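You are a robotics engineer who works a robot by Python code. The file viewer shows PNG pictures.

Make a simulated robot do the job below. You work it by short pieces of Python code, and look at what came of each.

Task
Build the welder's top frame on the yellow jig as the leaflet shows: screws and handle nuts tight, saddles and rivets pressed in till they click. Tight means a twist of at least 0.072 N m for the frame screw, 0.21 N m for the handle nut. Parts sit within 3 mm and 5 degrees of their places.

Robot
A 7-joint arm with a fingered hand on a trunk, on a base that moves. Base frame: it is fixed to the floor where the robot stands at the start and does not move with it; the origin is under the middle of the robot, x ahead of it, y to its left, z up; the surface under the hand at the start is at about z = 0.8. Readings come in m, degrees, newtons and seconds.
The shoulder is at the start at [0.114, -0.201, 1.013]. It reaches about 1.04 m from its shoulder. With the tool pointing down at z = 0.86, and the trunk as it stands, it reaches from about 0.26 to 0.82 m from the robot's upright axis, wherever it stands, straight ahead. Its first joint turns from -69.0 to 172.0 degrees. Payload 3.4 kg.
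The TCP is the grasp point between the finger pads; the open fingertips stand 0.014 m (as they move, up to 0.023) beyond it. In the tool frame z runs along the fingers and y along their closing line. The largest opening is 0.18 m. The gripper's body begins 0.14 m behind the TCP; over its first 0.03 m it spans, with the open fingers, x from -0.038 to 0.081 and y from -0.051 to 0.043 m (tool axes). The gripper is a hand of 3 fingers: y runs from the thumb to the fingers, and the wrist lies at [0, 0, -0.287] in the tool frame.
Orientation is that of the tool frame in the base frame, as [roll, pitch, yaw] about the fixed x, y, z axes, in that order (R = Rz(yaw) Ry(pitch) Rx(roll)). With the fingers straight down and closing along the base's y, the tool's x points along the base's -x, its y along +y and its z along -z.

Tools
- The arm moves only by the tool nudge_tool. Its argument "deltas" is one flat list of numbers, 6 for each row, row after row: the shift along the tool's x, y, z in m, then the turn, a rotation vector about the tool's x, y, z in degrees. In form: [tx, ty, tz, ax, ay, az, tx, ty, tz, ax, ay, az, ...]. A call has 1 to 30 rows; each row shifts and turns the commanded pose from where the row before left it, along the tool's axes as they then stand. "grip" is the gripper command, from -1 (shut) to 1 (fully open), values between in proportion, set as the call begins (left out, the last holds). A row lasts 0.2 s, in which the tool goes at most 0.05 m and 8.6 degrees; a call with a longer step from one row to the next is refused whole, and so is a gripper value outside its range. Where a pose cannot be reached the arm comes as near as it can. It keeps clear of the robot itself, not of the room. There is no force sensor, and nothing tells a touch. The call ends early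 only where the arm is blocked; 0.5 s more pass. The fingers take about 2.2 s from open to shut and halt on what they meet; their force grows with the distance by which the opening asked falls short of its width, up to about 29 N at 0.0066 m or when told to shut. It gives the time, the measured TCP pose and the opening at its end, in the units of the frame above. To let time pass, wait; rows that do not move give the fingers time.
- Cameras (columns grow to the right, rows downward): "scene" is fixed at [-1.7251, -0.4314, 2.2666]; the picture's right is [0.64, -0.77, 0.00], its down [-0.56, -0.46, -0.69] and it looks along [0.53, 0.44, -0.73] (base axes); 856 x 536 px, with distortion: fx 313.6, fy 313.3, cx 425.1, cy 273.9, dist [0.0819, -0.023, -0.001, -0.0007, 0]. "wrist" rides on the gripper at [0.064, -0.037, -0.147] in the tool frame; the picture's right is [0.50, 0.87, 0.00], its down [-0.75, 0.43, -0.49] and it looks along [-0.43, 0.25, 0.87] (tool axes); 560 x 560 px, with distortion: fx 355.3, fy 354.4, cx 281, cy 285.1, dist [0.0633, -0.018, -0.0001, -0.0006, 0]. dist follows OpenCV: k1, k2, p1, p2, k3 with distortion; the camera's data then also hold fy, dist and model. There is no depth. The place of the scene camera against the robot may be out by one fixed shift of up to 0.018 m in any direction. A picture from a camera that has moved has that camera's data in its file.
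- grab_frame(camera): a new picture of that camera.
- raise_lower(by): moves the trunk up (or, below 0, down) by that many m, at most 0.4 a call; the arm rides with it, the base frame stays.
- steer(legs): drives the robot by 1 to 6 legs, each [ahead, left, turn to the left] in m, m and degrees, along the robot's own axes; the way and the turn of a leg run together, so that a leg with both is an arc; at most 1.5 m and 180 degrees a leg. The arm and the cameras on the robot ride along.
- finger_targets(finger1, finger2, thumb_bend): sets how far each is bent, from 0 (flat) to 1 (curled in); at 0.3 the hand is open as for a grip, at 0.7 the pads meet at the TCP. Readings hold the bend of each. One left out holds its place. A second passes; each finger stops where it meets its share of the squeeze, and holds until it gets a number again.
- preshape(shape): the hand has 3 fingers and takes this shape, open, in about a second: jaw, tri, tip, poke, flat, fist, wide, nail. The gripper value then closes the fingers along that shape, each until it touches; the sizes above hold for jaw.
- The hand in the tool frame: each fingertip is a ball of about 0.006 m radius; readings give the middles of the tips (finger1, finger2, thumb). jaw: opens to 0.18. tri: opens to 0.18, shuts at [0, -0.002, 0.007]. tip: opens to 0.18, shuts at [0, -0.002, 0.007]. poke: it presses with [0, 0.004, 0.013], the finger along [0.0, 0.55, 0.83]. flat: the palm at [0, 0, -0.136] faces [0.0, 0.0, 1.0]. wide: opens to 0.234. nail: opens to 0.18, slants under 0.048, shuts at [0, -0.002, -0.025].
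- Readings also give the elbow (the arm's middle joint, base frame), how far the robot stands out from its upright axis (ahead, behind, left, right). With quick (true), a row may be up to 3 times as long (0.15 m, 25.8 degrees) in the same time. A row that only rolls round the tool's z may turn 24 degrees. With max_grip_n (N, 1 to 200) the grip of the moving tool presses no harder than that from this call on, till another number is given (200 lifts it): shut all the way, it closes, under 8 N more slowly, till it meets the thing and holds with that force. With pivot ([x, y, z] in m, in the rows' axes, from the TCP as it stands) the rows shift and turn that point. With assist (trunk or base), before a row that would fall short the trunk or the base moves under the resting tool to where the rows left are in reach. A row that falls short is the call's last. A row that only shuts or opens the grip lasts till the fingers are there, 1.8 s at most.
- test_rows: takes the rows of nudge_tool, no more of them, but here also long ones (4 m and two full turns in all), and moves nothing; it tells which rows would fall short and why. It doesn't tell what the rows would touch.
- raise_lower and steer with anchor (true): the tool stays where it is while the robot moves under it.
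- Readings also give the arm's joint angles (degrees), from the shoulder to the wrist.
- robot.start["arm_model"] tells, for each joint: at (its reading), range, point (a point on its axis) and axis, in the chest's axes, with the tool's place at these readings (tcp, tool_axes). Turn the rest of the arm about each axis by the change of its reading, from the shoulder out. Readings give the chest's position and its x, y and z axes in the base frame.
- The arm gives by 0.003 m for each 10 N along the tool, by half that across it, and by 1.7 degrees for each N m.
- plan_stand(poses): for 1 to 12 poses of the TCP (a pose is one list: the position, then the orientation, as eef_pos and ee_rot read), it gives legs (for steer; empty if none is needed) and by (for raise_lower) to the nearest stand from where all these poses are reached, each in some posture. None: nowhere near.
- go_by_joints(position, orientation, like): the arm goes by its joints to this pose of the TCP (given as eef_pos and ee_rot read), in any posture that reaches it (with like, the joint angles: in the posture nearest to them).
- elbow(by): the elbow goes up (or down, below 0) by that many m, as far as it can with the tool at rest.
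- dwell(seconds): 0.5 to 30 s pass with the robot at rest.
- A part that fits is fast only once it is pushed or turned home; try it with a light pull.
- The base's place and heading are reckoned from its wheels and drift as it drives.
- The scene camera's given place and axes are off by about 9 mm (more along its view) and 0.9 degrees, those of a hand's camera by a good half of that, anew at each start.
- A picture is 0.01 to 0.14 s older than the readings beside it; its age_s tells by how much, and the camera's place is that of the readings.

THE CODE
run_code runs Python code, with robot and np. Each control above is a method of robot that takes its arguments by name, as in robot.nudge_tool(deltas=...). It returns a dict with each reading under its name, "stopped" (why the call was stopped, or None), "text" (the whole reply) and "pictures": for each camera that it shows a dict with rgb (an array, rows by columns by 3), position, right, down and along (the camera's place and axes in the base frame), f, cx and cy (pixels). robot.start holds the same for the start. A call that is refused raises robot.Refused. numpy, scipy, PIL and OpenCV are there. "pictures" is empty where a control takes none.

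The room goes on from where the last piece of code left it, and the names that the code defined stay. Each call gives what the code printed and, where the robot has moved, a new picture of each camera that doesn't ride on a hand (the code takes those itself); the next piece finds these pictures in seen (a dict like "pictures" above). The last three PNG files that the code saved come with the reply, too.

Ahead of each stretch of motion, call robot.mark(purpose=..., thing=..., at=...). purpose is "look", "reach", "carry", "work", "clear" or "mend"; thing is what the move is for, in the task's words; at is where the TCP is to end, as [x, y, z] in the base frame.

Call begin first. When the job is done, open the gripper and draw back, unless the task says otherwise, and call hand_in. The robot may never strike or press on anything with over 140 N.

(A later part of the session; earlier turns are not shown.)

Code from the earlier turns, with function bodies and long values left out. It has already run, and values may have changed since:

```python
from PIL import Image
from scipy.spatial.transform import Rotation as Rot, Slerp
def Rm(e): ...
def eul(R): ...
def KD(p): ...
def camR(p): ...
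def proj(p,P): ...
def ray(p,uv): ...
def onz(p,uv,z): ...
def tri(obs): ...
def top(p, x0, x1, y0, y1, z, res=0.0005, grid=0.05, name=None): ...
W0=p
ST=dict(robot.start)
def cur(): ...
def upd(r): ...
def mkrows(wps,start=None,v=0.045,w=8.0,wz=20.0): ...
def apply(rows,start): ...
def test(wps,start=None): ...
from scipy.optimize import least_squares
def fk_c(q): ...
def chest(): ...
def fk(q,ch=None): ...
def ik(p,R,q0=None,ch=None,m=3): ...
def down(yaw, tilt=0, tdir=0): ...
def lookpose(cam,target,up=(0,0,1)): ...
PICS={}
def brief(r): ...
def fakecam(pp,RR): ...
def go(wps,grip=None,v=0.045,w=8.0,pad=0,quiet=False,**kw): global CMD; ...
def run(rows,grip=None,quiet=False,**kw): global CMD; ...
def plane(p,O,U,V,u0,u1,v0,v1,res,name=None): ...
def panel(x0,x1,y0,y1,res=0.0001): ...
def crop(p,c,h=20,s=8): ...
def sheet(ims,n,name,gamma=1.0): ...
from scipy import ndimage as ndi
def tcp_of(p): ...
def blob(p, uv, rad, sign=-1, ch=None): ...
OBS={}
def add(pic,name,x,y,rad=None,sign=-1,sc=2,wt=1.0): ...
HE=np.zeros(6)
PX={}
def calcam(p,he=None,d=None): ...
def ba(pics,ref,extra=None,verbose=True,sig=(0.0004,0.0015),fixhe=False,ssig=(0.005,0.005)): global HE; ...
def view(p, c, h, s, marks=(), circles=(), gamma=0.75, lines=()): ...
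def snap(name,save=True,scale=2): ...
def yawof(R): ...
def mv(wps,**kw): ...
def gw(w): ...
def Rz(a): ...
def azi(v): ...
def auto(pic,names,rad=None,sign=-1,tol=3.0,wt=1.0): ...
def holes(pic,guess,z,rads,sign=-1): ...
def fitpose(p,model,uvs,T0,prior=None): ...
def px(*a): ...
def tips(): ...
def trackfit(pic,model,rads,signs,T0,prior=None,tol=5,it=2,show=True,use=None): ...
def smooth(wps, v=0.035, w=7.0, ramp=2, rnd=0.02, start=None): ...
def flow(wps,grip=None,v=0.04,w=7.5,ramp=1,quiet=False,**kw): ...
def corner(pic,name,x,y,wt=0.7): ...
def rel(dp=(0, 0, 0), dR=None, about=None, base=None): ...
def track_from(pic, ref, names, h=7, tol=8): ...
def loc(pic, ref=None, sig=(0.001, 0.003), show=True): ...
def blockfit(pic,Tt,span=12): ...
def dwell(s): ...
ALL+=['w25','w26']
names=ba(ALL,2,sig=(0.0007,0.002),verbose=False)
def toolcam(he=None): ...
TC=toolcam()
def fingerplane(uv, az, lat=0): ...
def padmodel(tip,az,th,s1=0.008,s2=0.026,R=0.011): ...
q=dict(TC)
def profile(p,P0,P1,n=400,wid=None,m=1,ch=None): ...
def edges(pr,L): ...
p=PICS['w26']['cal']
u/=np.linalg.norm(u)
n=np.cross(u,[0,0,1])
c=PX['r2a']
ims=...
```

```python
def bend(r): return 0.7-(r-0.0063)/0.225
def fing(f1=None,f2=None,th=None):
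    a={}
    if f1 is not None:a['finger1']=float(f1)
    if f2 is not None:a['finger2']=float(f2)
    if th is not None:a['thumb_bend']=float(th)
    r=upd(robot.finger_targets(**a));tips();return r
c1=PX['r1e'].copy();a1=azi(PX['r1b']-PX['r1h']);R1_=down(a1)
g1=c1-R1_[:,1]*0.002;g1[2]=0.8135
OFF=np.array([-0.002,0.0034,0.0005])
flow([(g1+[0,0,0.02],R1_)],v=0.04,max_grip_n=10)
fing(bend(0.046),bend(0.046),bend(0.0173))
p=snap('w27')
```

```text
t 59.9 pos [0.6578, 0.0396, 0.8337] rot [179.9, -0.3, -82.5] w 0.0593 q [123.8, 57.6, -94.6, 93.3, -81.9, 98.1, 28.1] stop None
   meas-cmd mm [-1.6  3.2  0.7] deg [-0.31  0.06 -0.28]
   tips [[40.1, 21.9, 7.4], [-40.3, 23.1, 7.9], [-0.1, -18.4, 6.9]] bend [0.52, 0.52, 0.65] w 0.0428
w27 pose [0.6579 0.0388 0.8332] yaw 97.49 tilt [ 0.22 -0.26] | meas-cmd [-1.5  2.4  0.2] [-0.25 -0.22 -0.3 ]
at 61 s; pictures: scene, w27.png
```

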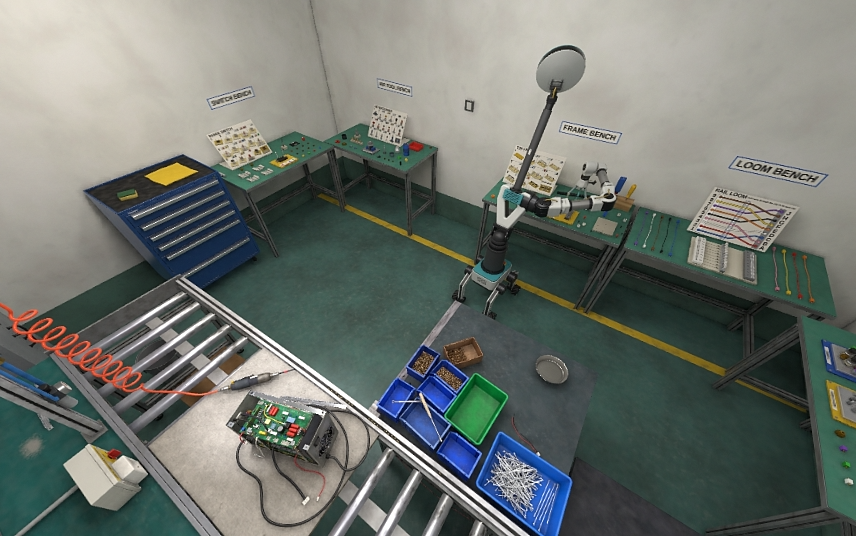

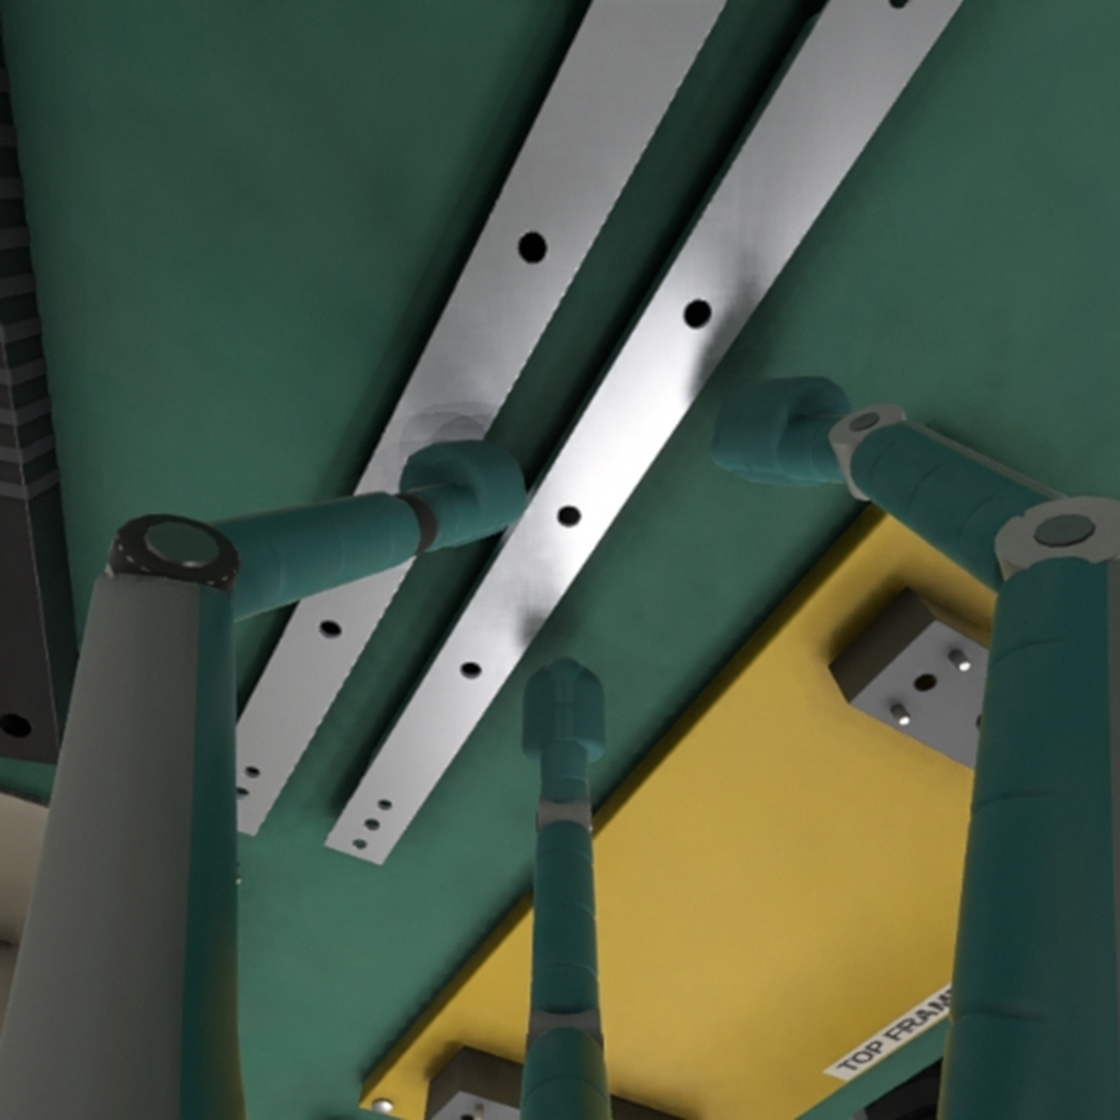

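```python
RX=np.array([.148,.137,.126,.060,0,-.060,-.126,-.137,-.148]);RM=np.c_[RX,0*RX,0*RX]*1.001
RRAD=[.0021,.0025,.0021,.003,.003,.003,.0021,.0025,.0021]
def railfit(pic,T0,tol=5,prior=(0.005,0.005,0.005,0.003,0.03,0.05),use=None):
    p=PICS[pic].get('cal') or calcam(PICS[pic]);a,R=p['pose']
    # prior on roll about the rail's own axis
    T=T0
    for _ in range(2):
        ms,us,ii=[],[],[]
        for i,m in enumerate(RM):
            if use is not None and i not in use: continue
            P=T[0]+T[1]@m;uv=proj(p,P)[0]
            if not (9<uv[0]<551 and 9<uv[1]<551): continue
            rp=RRAD[i]*355/np.linalg.norm(P-p['position'])*0.95;c,rr=blob(p,uv,rp,-1)
            if np.linalg.norm(c-uv)<tol and 0.55*rp<rr<1.6*rp: ms.append(m);us.append(c);ii.append(i)
        ms=np.array(ms);us=np.array(us)
        def f(x):
            Rr=T0[1]@Rot.from_rotvec(x[3:]).as_matrix();return np.r_[(proj(p,T0[0]+x[:3]+ms@Rr.T)-us).ravel()/0.15,x/np.array(prior)]
        s=least_squares(f,np.zeros(6),x_scale=0.001,loss='soft_l1',f_scale=2);T=(T0[0]+s.x[:3],T0[1]@Rot.from_rotvec(s.x[3:]).as_matrix())
    sd=np.sqrt(np.diag(np.linalg.inv(s.jac.T@s.jac)))
    tt,RR=R.T@(T[0]-a),R.T@T[1]
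    print('  rail used',ii,'rms %.2f'%(0.15*np.sqrt((s.fun[:-6]**2).mean())),'world',T[0],np.round(eul(T[1]),2),'tool',np.round(tt*1000,1),np.round(eul(RR),2),'sd',np.round(sd*np.r_[[1000]*3,[57.3]*3],2))
    return T,(tt,RR)
auto('w27',['r1b','r1c','r1d','r1e','r1f','r2d','r2f'],rad=0.0027,tol=4);auto('w27',['RhF'],rad=0.0028);auto('w27',['RpFi','RpFo'],rad=0.0013,sign=1)
Tw,Tt=railfit('w27',(c1,Rz(a1)))
p=loc('w27');Tw,Tt=railfit('w27',(c1,Rz(a1)))
pp,RR=rel(p['pose'][1]@[Tt[0][0],Tt[0][1]-0.0015,0]);pp[2]=0.8132;print(pp,g1)
flow([(pp,RR,0.008)],ramp=0);tips()
p=snap('w28');auto('w28',['r2d','r2f'],rad=0.003,tol=5);auto('w28',['RhF'],rad=0.0028,tol=4);auto('w28',['RpFi','RpFo'],rad=0.0013,sign=1,tol=4);p=loc('w28');Tw,Tt=railfit('w28',Tw)
```

```text
r1b [-1.2 -0. ] r 3.0/3.8 ; r1c [-0.8  0.3] r 2.7/3.9 ; r1d [-1.  -0.7] r 4.2/4.4 ; r1e [-0.8 -1.2] r 5.4/4.9 ; r1f [-0.4 -1.8] r 6.9/5.7 ; r2d [-1.1 -1.1] r 4.4/4.5 ; r2f [-1.4 -2.6] r 7.3/5.9 ; 
RhF [-0.2 -1.4] r 4.8/4.9 ; 
RpFi [ 0.  -1.2] r 1.9/2.3 ; RpFo [-0.1 -1.3] r 2.1/2.4 ; 
  rail used [0, 1, 2, 3, 4, 5] rms 0.07 world [0.6563 0.0389 0.8098] [-0.  -0.1 97.8] tool [-0.4  1.6 23.4] [-179.82    0.39  179.69] sd [0.08 0.07 0.27 0.17 0.1  0.03]
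  loc w27 10 feat, med 0.15 corr [-0.92  0.58 -0.4  -0.18  0.05 -0.01] true-cmd [-2.4  3.  -0.2] []
  rail used [0, 1, 2, 3, 4, 5] rms 0.07 world [0.6554 0.0394 0.8094] [ 0.    0.06 97.79] tool [-0.4  1.6 23.4] [-179.89    0.39  179.69] sd [0.08 0.07 0.27 0.17 0.1  0.03]
[0.6572 0.0402 0.8132] [0.6574 0.0398 0.8135]
t 62.1 pos [0.6578, 0.0389, 0.8158] rot [179.9, -0.2, -82.5] w 0.0428 q [122.0, 58.1, -94.9, 94.1, -82.9, 96.2, 28.4] stop None
   meas-cmd mm [-1.4  2.1  3.1] deg [-0.21  0.07 -0.28]
   tips [[40.1, 21.9, 7.4], [-39.8, 23.1, 7.1], [-0.1, -18.4, 6.9]] bend [0.52, 0.52, 0.65] w 0.0428
w28 pose [0.657  0.0409 0.8144] yaw 97.51 tilt [ 0.12 -0.31] | meas-cmd [-2.2  4.1  1.7] [-0.31 -0.12 -0.27]
r2d [-1.8  0. ] r 4.6/5.5 ; r2f [-3.2 -0.1] r 8.2/7.4 ; 
RhF [-2.   0.1] r 5.2/5.4 ; 
RpFi [-1.7  0.2] r 2.1/2.5 ; RpFo [-2.7 -3.7] r 1.4/2.6 REJ; 
  loc w28 4 feat, med 0.13 corr [-0.94 -0.67 -0.06  0.08 -0.12 -0.1 ] true-cmd [-3.1  3.4  1.6] []
  rail used [0, 1, 2, 3, 4, 5] rms 0.06 world [0.6553 0.0395 0.8096] [-0.    0.01 97.76] tool [0.6 0.9 4.7] [-179.79    0.25  179.65] sd [0.07 0.06 0.22 0.17 0.08 0.03]
at 62 s; pictures: scene, w28.png
```

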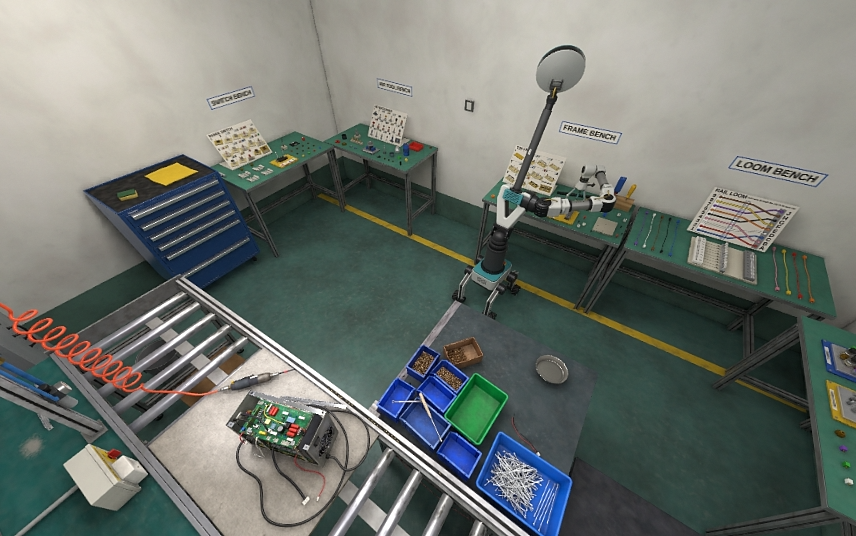

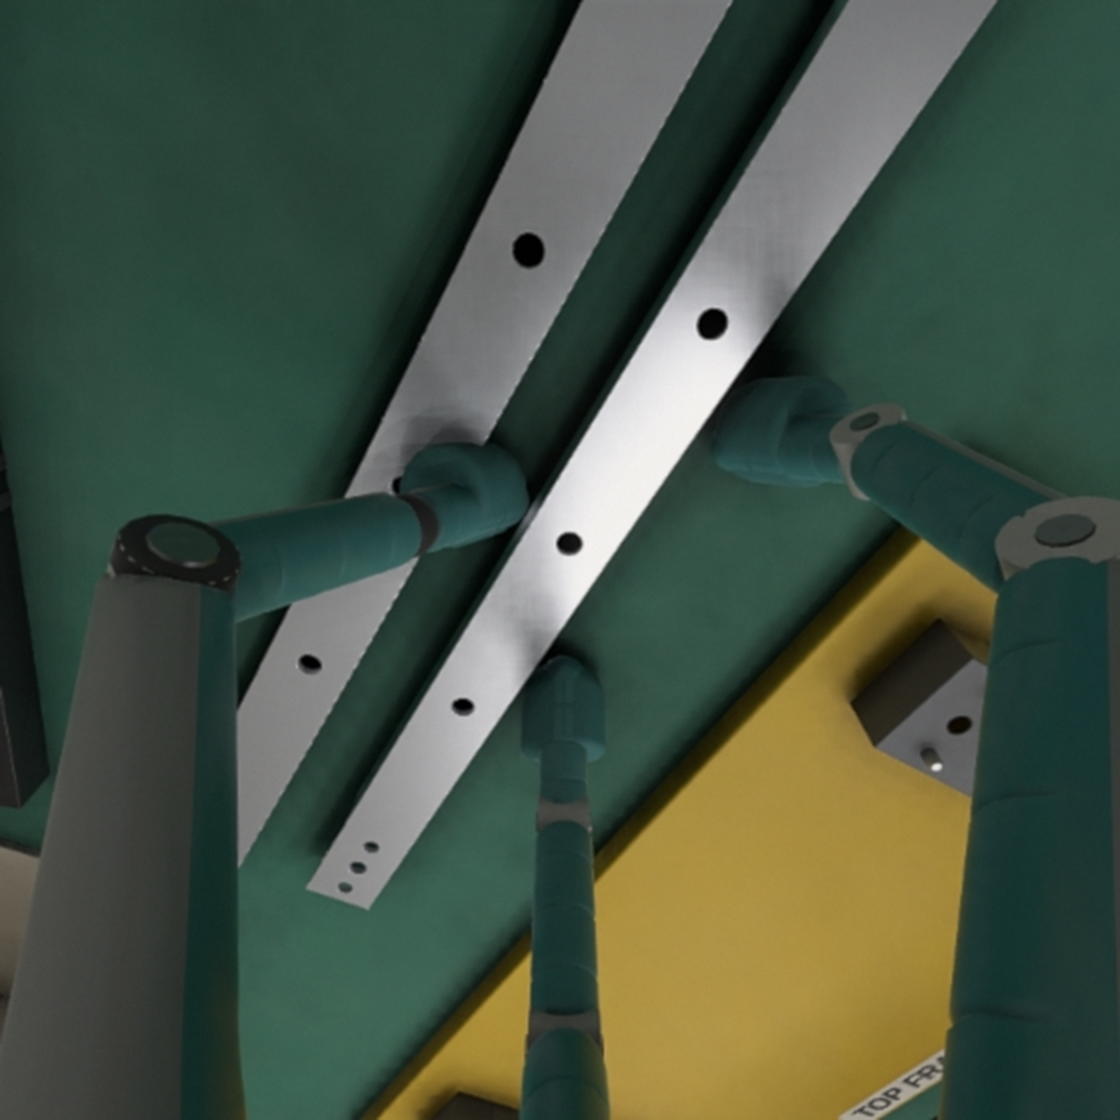

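```python
fing(bend(0.0345),bend(0.0345),bend(0.008))
p=snap('w29',False);Tw,Tt=railfit('w29',Tw)
robot.mark(purpose='carry',thing='rail',at=[0.433,0.138,0.835])
pp,RR=rel([0,0,0.008]);flow([(pp,RR,0.004)],ramp=0);tips()
p=snap('w30');a,R=p['pose'];Tw,Tt=railfit('w30',(a+R@Tt[0],R@Tt[1]),tol=8)
```

```text
tips [[29.8, 18.1, 6.2], [-33.8, 19.6, 6.8], [0.1, -17.5, 8.3]] bend [0.57, 0.56, 0.66] w 0.0313
w29 pose [0.6582 0.0406 0.8146] yaw 97.47 tilt [ 0.52 -0.34] | meas-cmd [-1.   3.8  1.9] [-0.34 -0.52 -0.32]
  rail used [0, 1, 2, 3, 4, 5] rms 0.06 world [0.6574 0.0401 0.809 ] [ 0.    0.01 98.02] tool [0.4 0.9 5.6] [-179.54    0.39  179.45] sd [0.07 0.06 0.22 0.17 0.09 0.03]
t 64.3 pos [0.6561, 0.0397, 0.8207] rot [180.0, -0.3, -82.4] w 0.0251 q [122.5, 57.9, -94.6, 93.9, -82.7, 96.9, 28.5] stop None
   meas-cmd mm [-3.1  2.9 -0. ] deg [-0.3  -0.04 -0.18]
   tips [[26.0, 15.1, 4.4], [-33.3, 18.9, 6.5], [-0.7, -14.9, 9.0]] bend [0.6, 0.56, 0.67] w 0.0251
w30 pose [0.6565 0.0396 0.8203] yaw 97.46 tilt [ 0.22 -0.49] | meas-cmd [-2.7  2.8 -0.4] [-0.49 -0.22 -0.33]
  rail used [0, 1, 2, 3, 4, 5] rms 1.53 world [0.6558 0.0392 0.8083] [ 0.35 -3.83 96.95] tool [ 0.2  0.8 12.1] [-179.49    4.34 -179.48] sd [0.11 0.07 0.42 0.17 0.18 0.06]
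at 64 s; pictures: scene, w30.png
```

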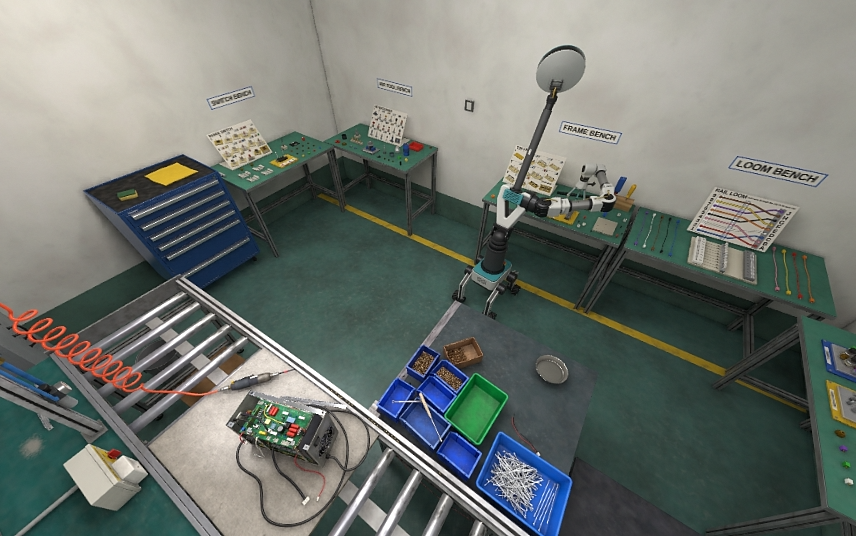

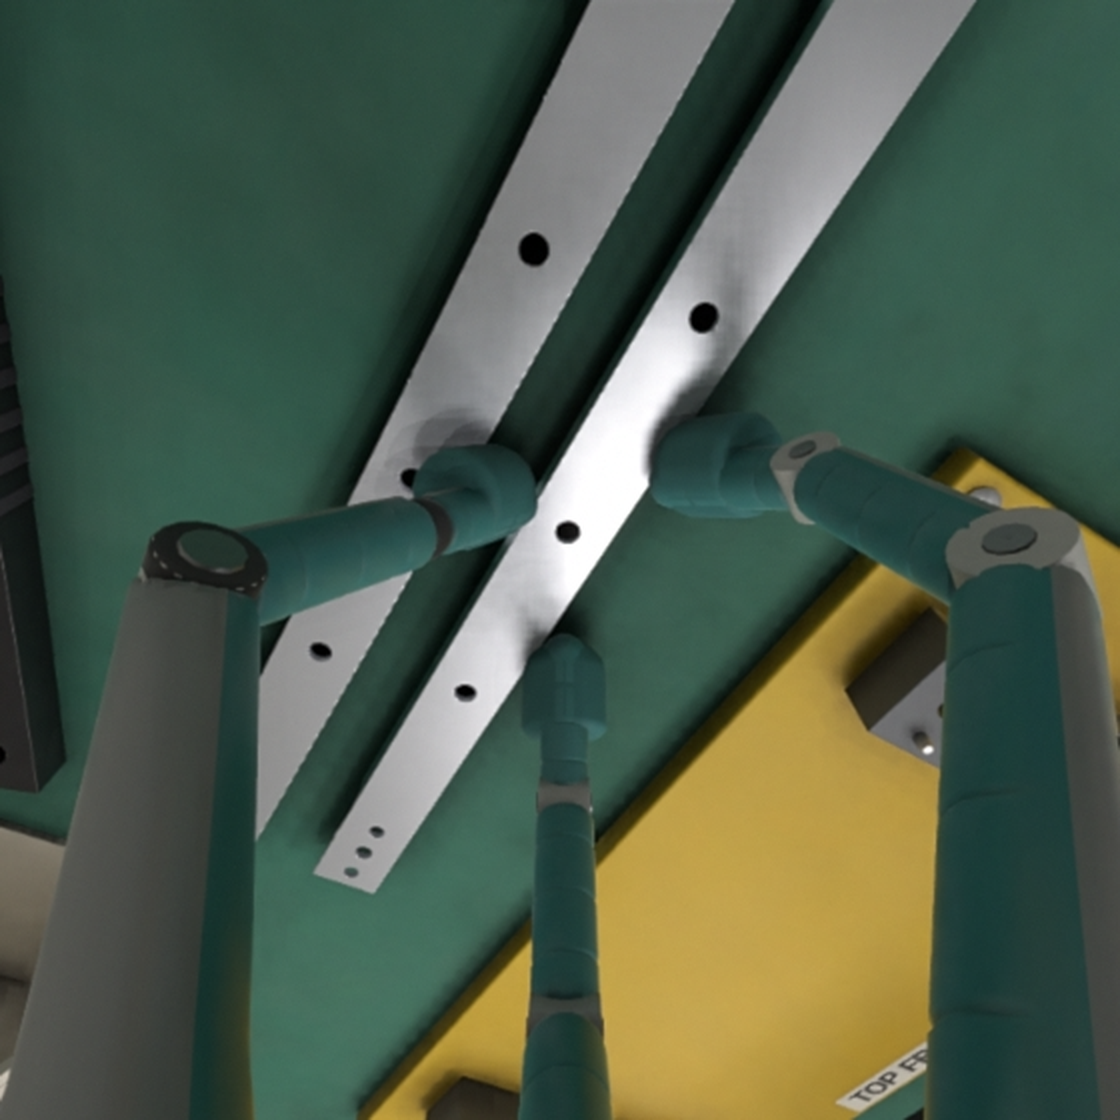

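```python
robot.mark(purpose='mend',thing='rail',at=[float(g1[0]),float(g1[1]),0.845])
pp,RR=rel([0,0,0.024]);flow([(pp,RR,0.024)],ramp=0,quiet=True)
r=upd(robot.preshape(shape='nail'));tips()
run(np.zeros((1,6)),grip=gw(0.04),max_grip_n=5);tips();print(ST['shape'])
p=snap('w31')
```

```text
tips [[82.8, 47.3, 7.4], [-83.0, 47.7, 8.2], [0.0, -95.7, 8.5]] bend [0.3, 0.3, 0.3] w 0.18
t 68.7 pos [0.6565, 0.0398, 0.8457] rot [180.0, -0.3, -82.4] w 0.0403 q [125.7, 57.3, -95.4, 92.9, -80.9, 98.8, 28.1] stop None
   meas-cmd mm [-2.7  3.   1. ] deg [-0.3  -0.04 -0.18]
   tips [[23.6, 14.4, -25.2], [-22.5, 13.2, -24.5], [0.3, -26.3, -24.7]] bend [0.66, 0.66, 0.48] w 0.0403
nail
w31 pose [0.6578 0.0393 0.8444] yaw 97.55 tilt [ 0.24 -0.51] | meas-cmd [-1.4  2.5 -0.3] [-0.51 -0.24 -0.23]
at 69 s; pictures: scene, w31.png
```

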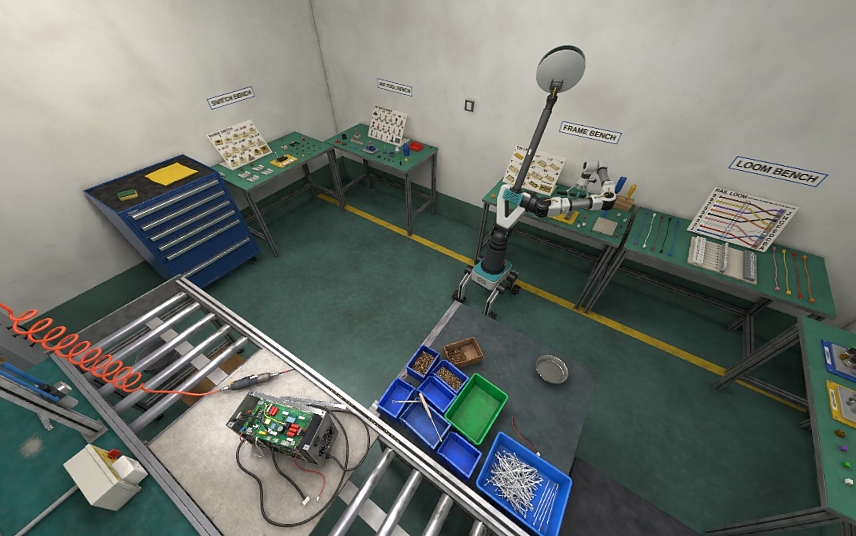

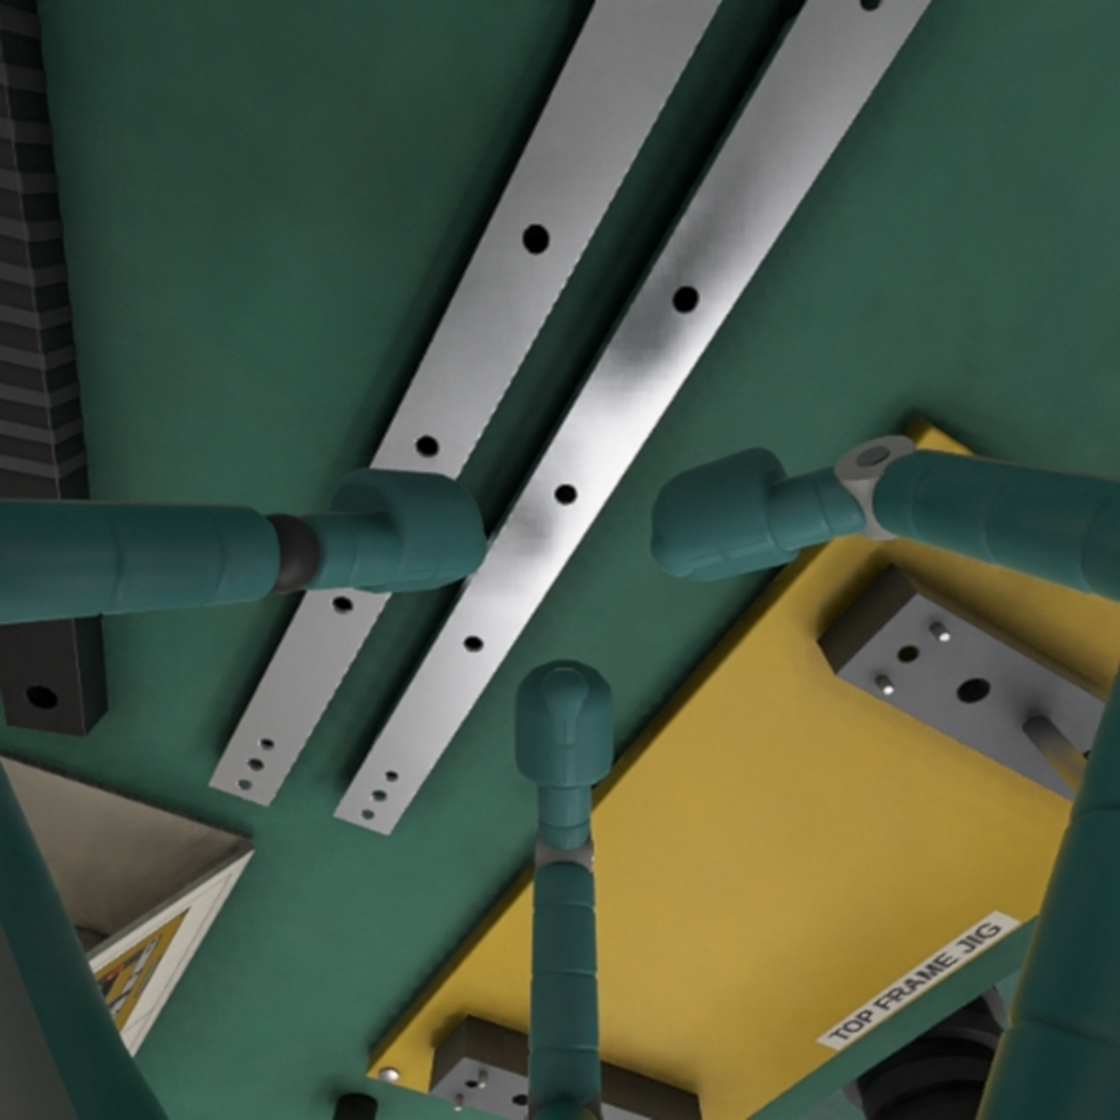

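```python
q=dict(TC);q['rgb']=PICS['w31']['rgb'];ims=[]
for tp in ((0.0228,0.0132,-0.025),(-0.0228,0.0132,-0.025),(0,-0.0263,-0.025)):
    tp=np.array(tp);c=proj(q,tp*[1.5,1.5,1]+[0,0,-0.005])[0];ims.append(view(q,c,60,4,circles=[(tp,0.006)],gamma=0.55))
q=dict(TC);q['rgb']=PICS['w3']['rgb']
for tp in robot.start['fingertips']:
    tp=np.array(tp);c=proj(q,tp+[0,0,-0.012])[0];ims.append(view(q,c,60,4,circles=[(tp,0.006)],gamma=0.55))
sheet(ims,3,'a.png')
for nm,g in [('tip',(680,540)),('link at pad',(775,515)),('joint1',(870,500))]: print('f1',nm,fingerplane(px(*g),30))
for nm,g in [('tip',(460,540)),('link at pad',(395,535)),('joint1',(295,552))]: print('th',nm,fingerplane(px(*g),-90))
s=seen['scene'];Image.fromarray(s['rgb']).crop((550,155,620,215)).resize((1050,900),Image.BICUBIC).save('c.png')
```

```text
f1 tip [ 27.6 -20.1]
f1 link at pad [ 46.3 -27.8]
f1 joint1 [ 61.1 -37.4]
th tip [ 25.7 -18.6]
th link at pad [ 38.3 -28.7]
th joint1 [ 51.6 -48.3]
at 69 s; pictures: a.png, c.png
```

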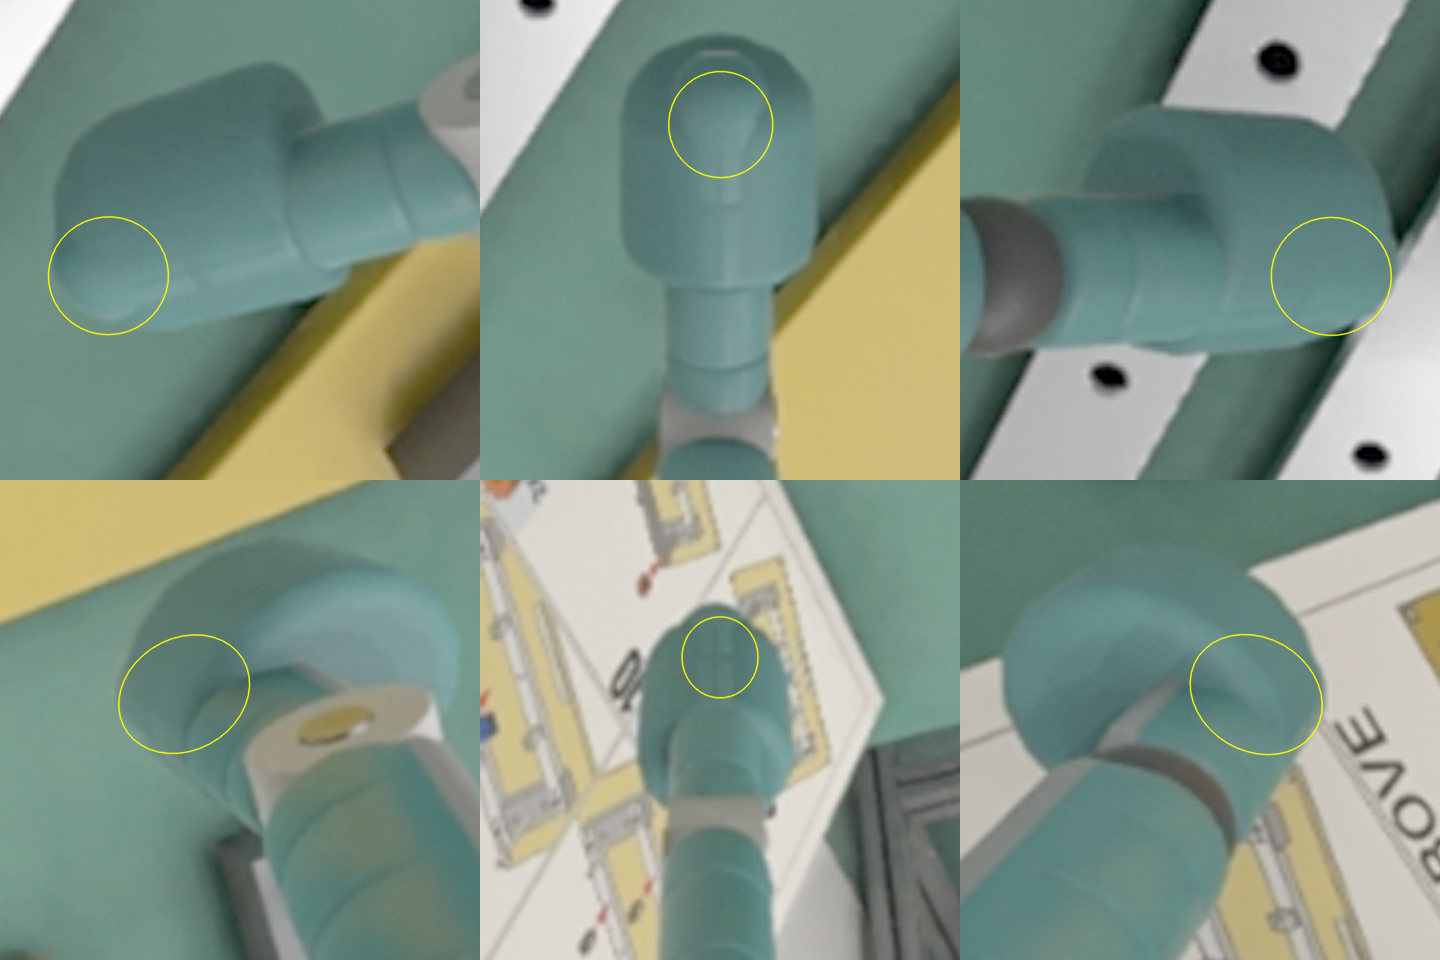

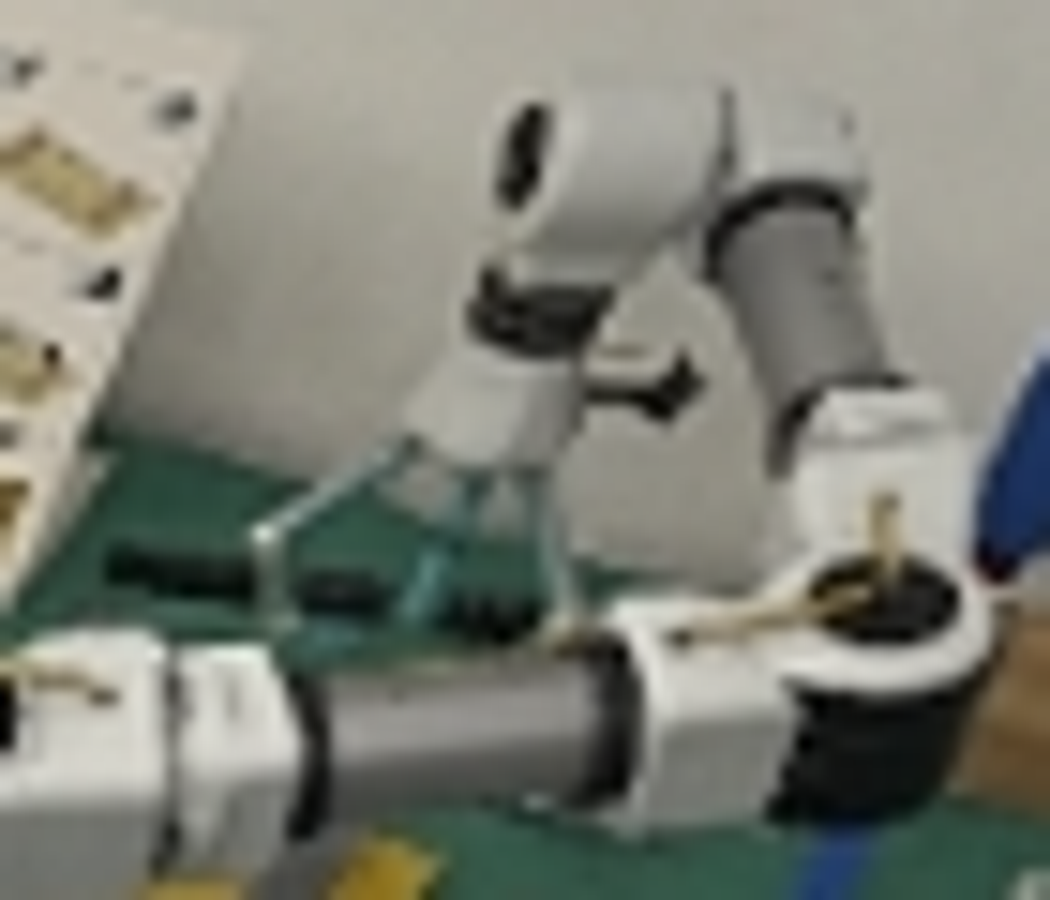

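```python
def crop2uv(c,h,s,pts,off=(0,0)): return (np.array(pts,float)-off)/s+(np.array(c)-h)
D=[]
def addo(post,tp,az,c,h,s,off,cap,ball=(),bone=()):
    D.append((post,np.array(tp),az,[crop2uv(c,h,s,x,off) if len(x) else np.zeros((0,2)) for x in (cap,ball,bone)]))
tp=np.array((0.0312,0.018,0.007));addo(0,tp,30,proj(TC,tp+[0,0,-0.01])[0],50,4.5,(0,0),[(163,110),(175,75),(200,48),(240,30),(300,25),(390,20),(420,35),(445,70),(240,250),(290,257),(345,261),(390,250)],[(150,175),(158,205),(180,222)],[(440,245)])
tp=np.array((-0.0312,0.018,0.007));addo(0,tp,150,proj(TC,tp+[0,0,-0.01])[0],50,4.5,(450,0),[(580,200),(580,260),(580,315),(595,335),(612,345),(769,200),(769,260),(769,315),(755,337),(738,345),(590,165),(610,140),(635,127),(712,127),(740,142),(760,170)],[(674,108),(650,115),(698,115)],[(622,400),(728,400)])
tp=np.array((0,-0.036,0.007));addo(0,tp,-90,proj(TC,tp+[0,0,-0.01])[0],50,4.5,(900,0),[(965,65),(1000,48),(1050,36),(1100,32),(1140,50),(1175,88),(1190,130)],[(1197,180),(1185,215)],[(1000,293)])
tp=np.array((0.0228,0.0132,-0.025));addo(1,tp,30,proj(TC,tp*[1.5,1.5,1]+[0,0,-0.005])[0],60,4,(0,0),[(55,195),(68,155),(100,120),(150,100),(200,80),(260,62),(295,75),(320,108),(165,330),(240,312),(320,292),(350,272)],[(52,260),(70,298),(100,316)],[(350,116),(400,104),(380,257)])
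tp=np.array((-0.0228,0.0132,-0.025));addo(1,tp,150,proj(TC,tp*[1.5,1.5,1]+[0,0,-0.005])[0],60,4,(480,0),[(720,34),(680,41),(645,68),(623,110),(620,170),(621,235),(640,268),(760,41),(795,68),(815,110),(819,170),(818,235),(800,268)],[(720,51)],[(666,320),(772,320)])
tp=np.array((0,-0.0263,-0.025));addo(1,tp,-90,proj(TC,tp*[1.5,1.5,1]+[0,0,-0.005])[0],60,4,(960,0),[(1085,180),(1105,135),(1150,105),(1230,110),(1310,118),(1355,145),(1385,195),(1180,354),(1260,346),(1320,334)],[(1397,255),(1380,305)],[(1080,199),(1090,346)])
tt=np.linspace(0.08,0.22,281)
def f(x):
    th=x[:2];d,sa,sb,R,rho,rb,ext=x[2:9]*1e-3;he=HE.copy();he[:3]+=x[9]*1e-3*np.array([0,0,1]);he[:3]+=x[10]*1e-3*np.array([.866,-.5,0]);cam=toolcam(he);out=[]
    for post,tp,az,(cap,ball,bone) in D:
        e=np.array([np.cos(np.radians(az)),np.sin(np.radians(az)),0]);t=np.radians(th[post]);ax=-e*np.sin(t)+np.array([0,0,1])*np.cos(t);do=e*np.cos(t)+np.array([0,0,1])*np.sin(t)
        for kind,uv in enumerate((cap,ball,bone)):
            if not len(uv): continue
            P=cam['position']+ray(cam,uv)[:,None,:]*tt[None,:,None]-tp
            if kind==0:
                Q=P-do*d;a=Q@ax;r=np.linalg.norm(Q-a[...,None]*ax,axis=2);dist=np.hypot(np.maximum(r-(R-rho),0),np.maximum(np.maximum(a-(sa-rho),(sb+rho*0.5)-a),0))-rho
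            else:
                a=np.minimum(P@ax,ext);dist=np.linalg.norm(P-a[...,None]*ax,axis=2)-rb
            out.append(dist.min(1)*1000/0.3)
    out.append([x[9]/2,x[10]/0.7,x[8]/2])
    return np.concatenate(out)
s=least_squares(f,[34,57,5,5,-16,11,6,6,0,0,0],loss='soft_l1',diff_step=1e-2)
print(dict(zip('th_jaw th_nail d sa sb R rho rb ext dz dr'.split(),np.round(s.x,2))),np.sqrt(np.mean(s.fun**2))*0.3)
```

```text
{'th_jaw': np.float64(35.68), 'th_nail': np.float64(70.35), 'd': np.float64(4.84), 'sa': np.float64(5.34), 'sb': np.float64(-18.53), 'R': np.float64(11.51), 'rho': np.float64(8.1), 'rb': np.float64(6.21), 'ext': np.float64(0.48), 'dz': np.float64(1.23), 'dr': np.float64(-2.5)} 1.3149086994415493
at 69 s; pictures: none, as the robot has not moved
```

```python
def f2_(x,show=False):
    th=x[:2];d,sa,sb,R,rho,rb=x[2:8]*1e-3;cam=TC;out=[]
    for post,tp,az,(cap,ball,bone) in D:
        e=np.array([np.cos(np.radians(az)),np.sin(np.radians(az)),0]);t=np.radians(th[post]);ax=-e*np.sin(t)+np.array([0,0,1])*np.cos(t);do=e*np.cos(t)+np.array([0,0,1])*np.sin(t)
        tp=tp+e*x[8+2*post]*1e-3+np.array([0,0,x[9+2*post]*1e-3])
        for kind,uv in enumerate((cap,ball,bone)):
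            if not len(uv): continue
            P=cam['position']+ray(cam,uv)[:,None,:]*tt[None,:,None]-tp
            if kind==0:
                Q=P-do*d;a=Q@ax;r=np.linalg.norm(Q-a[...,None]*ax,axis=2);r2=x[12]*1e-3
                d1=np.hypot(np.maximum(r-(R-rho),0),np.maximum(a-(sa-rho),0))-rho;d2=np.hypot(np.maximum(r-(R-r2),0),np.maximum((sb+r2)-a,0))-r2
                dist=np.where(a>(sa+sb)/2,d1,d2)
            else:
                a=np.minimum(P@ax,0);dist=np.linalg.norm(P-a[...,None]*ax,axis=2)-rb
            out.append(dist.min(1)*1000)
            if show: print(post,az,kind,np.round(out[-1],1))
    return np.concatenate(out)
s=least_squares(f2_,[34,60,5,5,-18,11.5,8,6,0.1,0.1,0.1,0.1,4],loss='soft_l1',f_scale=0.3,jac='3-point',diff_step=None,x_scale=1.0)
print(dict(zip('th_jaw th_nail d sa sb R rho rb dr0 dz0 dr1 dz1 rho2'.split(),np.round(s.x,2).tolist())),np.sqrt(np.mean(s.fun**2)));f2_(s.x,True);
```

```text
{'th_jaw': 35.75, 'th_nail': 69.47, 'd': 4.71, 'sa': 6.9, 'sb': -22.04, 'R': 12.06, 'rho': 12.23, 'rb': 6.41, 'dr0': 0.83, 'dz0': 4.05, 'dr1': 0.31, 'dz1': 3.31, 'rho2': -0.0} 1.2100726027746844
0 30 0 [-0.   0.6  0.7  0.4  0.   0.   0.   0.  -0.5 -0.1  0.   0. ]
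0 30 1 [-0.1  0.2 -0.1]
0 30 2 [-0.3]
0 150 0 [-0.   0.   0.   0.   0.   0.   0.   0.   0.   0.   0.1  0.1 -0.3 -0.4  0.1  0. ]
0 150 1 [ 0.1  0.  -0. ]
0 150 2 [-0.2 -0.1]
0 -90 0 [ 0.   0.  -0.9 -0.1 -0.1 -0.1 -0.1]
0 -90 1 [-0.2  0.4]
0 -90 2 [5.]
1 30 0 [-1.  -0.4  0.   0.   0.3  0.1  0.   0.  -0.5  0.   0.   0. ]
1 30 1 [-0.9 -1.  -0.5]
1 30 2 [0.3 0.  0.3]
1 150 0 [ 0.1  0.3  0.2  0.1  0.   0.   0.   0.3  0.2 -0.1  0.   0.   0. ]
1 150 1 [0.1]
1 150 2 [-0.  -0.1]
1 -90 0 [ 0.   0.   0.   0.  -1.  -0.9 -0.8  3.7  1.2  0.6]
1 -90 1 [0.2 0.4]
1 -90 2 [-5.4  7.7]
at 69 s; pictures: none, as the robot has not moved
```

```python
auto('w31',['r2b','r2c','r2d','r2e','r2f'],rad=0.0027,tol=4);auto('w31',['RhF'],rad=0.0028);auto('w31',['RpFi','RpFo'],rad=0.0013,sign=1)
p=loc('w31');Tw1,_=railfit('w31',(c1,Rz(a1)));c2=PX['r2e'].copy();a2=azi(PX['r2b']-PX['r2h']);Tw,Tt=railfit('w31',(c2,Rz(a2)))
c2=Tw[0];a2=eul(Tw[1])[2];R2_=down(a2+0.28)
g2=c2+R2_[:,1]*0.0065;g2[2]=0.8135
robot.mark(purpose='reach',thing='far rail',at=[float(x) for x in g2])
r=upd(robot.preshape(shape='jaw'))
OFF=np.array([-0.0025,0.0032,0.0])
flow([(g2+[0,0,0.022],R2_,0.012)],grip=gw(0.044),ramp=1,quiet=True);tips()
flow([(g2,R2_,0.008)],ramp=0);tips()
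p=snap('w32');auto('w32',['r1b','r1c','r1d','r1e','r1f'],rad=0.0027,tol=5);Tw,Tt=railfit('w32',Tw)
```

```text
r2b [ 0.1 -2.4] r 3.0/3.8 ; r2c [ 0.2 -2.5] r 2.6/3.8 ; r2d [-0.  -2.9] r 4.1/4.3 ; r2e [-0.2 -2.9] r 5.3/4.9 ; r2f [-0.8 -3.6] r 6.9/5.6 ; 
RhF [-0.2 -3.1] r 4.6/4.7 REJ; 
RpFi [ 0.  -3.1] r 1.9/2.2 REJ; RpFo [-0.2 -3.1] r 2.0/2.3 REJ; 
  loc w31 5 feat, med 0.12 corr [-1.04  1.01  1.09  0.   -0.   -0.11] true-cmd [-2.5  3.5  0.8] []
  rail used [0, 1, 2, 3, 4, 5] rms 0.05 world [0.6565 0.0399 0.8097] [ 0.    0.13 98.09] tool [ 0.1  0.3 35.8] [-179.83    0.4   179.35] sd [0.08 0.07 0.3  0.17 0.11 0.04]
  rail used [0, 1, 2, 3, 4, 5] rms 0.11 world [0.6955 0.052  0.8092] [ 0.   -0.01 96.64] tool [ -6.9 -39.8  36.3] [-179.82    0.54 -179.19] sd [0.04 0.09 0.33 0.17 0.12 0.03]
   tips [[23.8, 14.1, 6.5], [-22.8, 13.9, 7.0], [0.2, -28.4, 7.1]] bend [0.61, 0.61, 0.6] w 0.0444
t 73.1 pos [0.6903, 0.0508, 0.8158] rot [179.8, -0.3, -83.0] w 0.0451 q [122.1, 53.4, -95.7, 87.6, -82.7, 95.7, 27.0] stop None
   meas-cmd mm [-1.2  2.8  2.3] deg [-0.32  0.16  0.08]
   tips [[23.8, 14.1, 6.5], [-23.3, 14.6, 6.1], [0.1, -28.9, 7.0]] bend [0.6, 0.61, 0.6] w 0.0451
w32 pose [0.6881 0.0527 0.8158] yaw 97.02 tilt [ 0.03 -0.3 ] | meas-cmd [-3.4  4.7  2.3] [-0.3  -0.03  0.1 ]
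r1b [-0.9  3.1] r 3.2/4.0 ; r1c [-0.7  3.5] r 2.9/4.0 ; r1d [-11.7   5.4] r 5.9/4.6 REJ; r1e [-2.6  3.2] r 5.7/5.2 ; r1f [-3.6  3.8] r 7.4/6.1 REJ; 
  rail used [0, 1, 2, 3, 4, 5] rms 0.06 world [0.6944 0.0535 0.8099] [-0.   -0.06 96.72] tool [-0.1 -6.4  5.9] [ 179.99    0.37 -179.69] sd [0.07 0.07 0.22 0.17 0.09 0.03]
at 73 s; pictures: scene, w32.png
```

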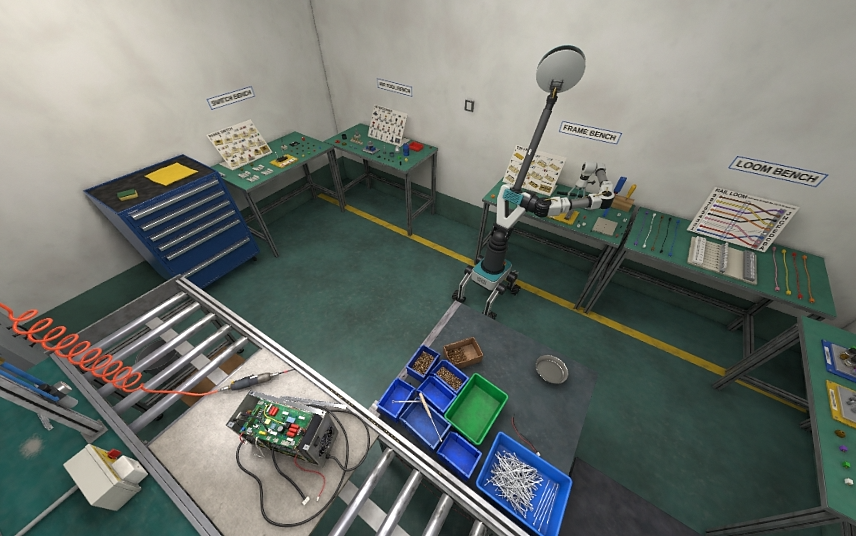

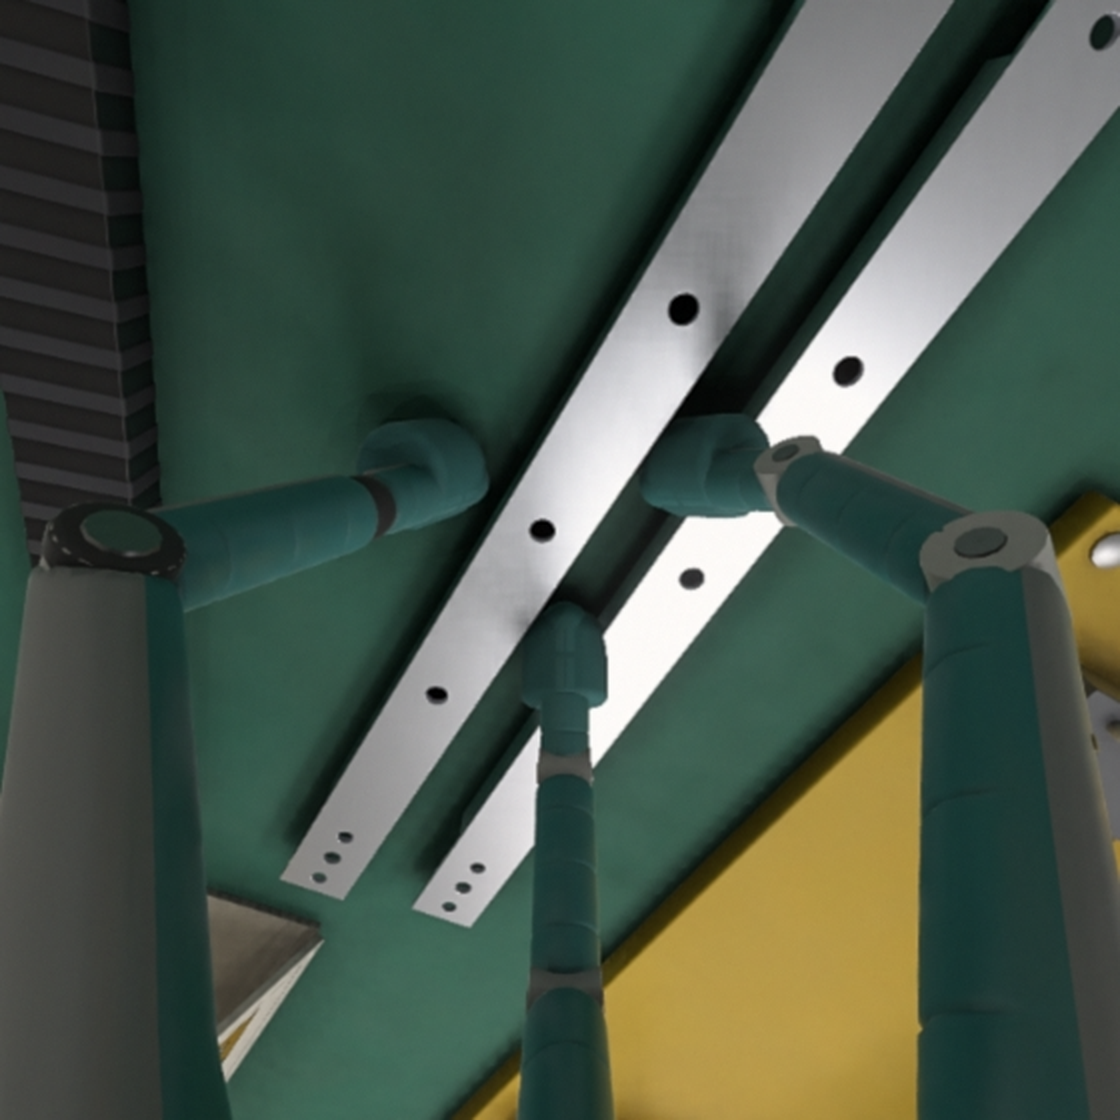

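```python
run(np.zeros((1,6)),grip=gw(0.02),max_grip_n=6);tips()
p=snap('w33');Tw,Tt=railfit('w33',Tw)
ims=[view(calcam(PICS[k]),(283,270),120,2.8,gamma=0.6) for k in ('w32','w33')];sheet(ims,2,'a.png')
```

```text
t 74.3 pos [0.6903, 0.0509, 0.8157] rot [179.9, -0.3, -83.0] w 0.0286 q [122.1, 53.4, -95.7, 87.6, -82.7, 95.7, 27.0] stop None
   meas-cmd mm [-1.2  2.9  2.2] deg [-0.31  0.06  0.08]
   tips [[11.7, 10.1, 6.6], [-11.5, 10.5, 6.0], [-0.6, -21.0, 7.2]] bend [0.66, 0.66, 0.63] w 0.0286
w33 pose [0.688  0.0526 0.8157] yaw 97.01 tilt [ 0.04 -0.28] | meas-cmd [-3.5  4.7  2.2] [-0.28 -0.04  0.09]
  rail used [0, 1, 2, 3, 4, 5] rms 0.07 world [0.6945 0.0535 0.8099] [-0.   -0.07 96.74] tool [-0.1 -6.6  5.8] [-179.99    0.35 -179.72] sd [0.07 0.07 0.23 0.17 0.09 0.03]
at 74 s; pictures: scene, w33.png, a.png
```

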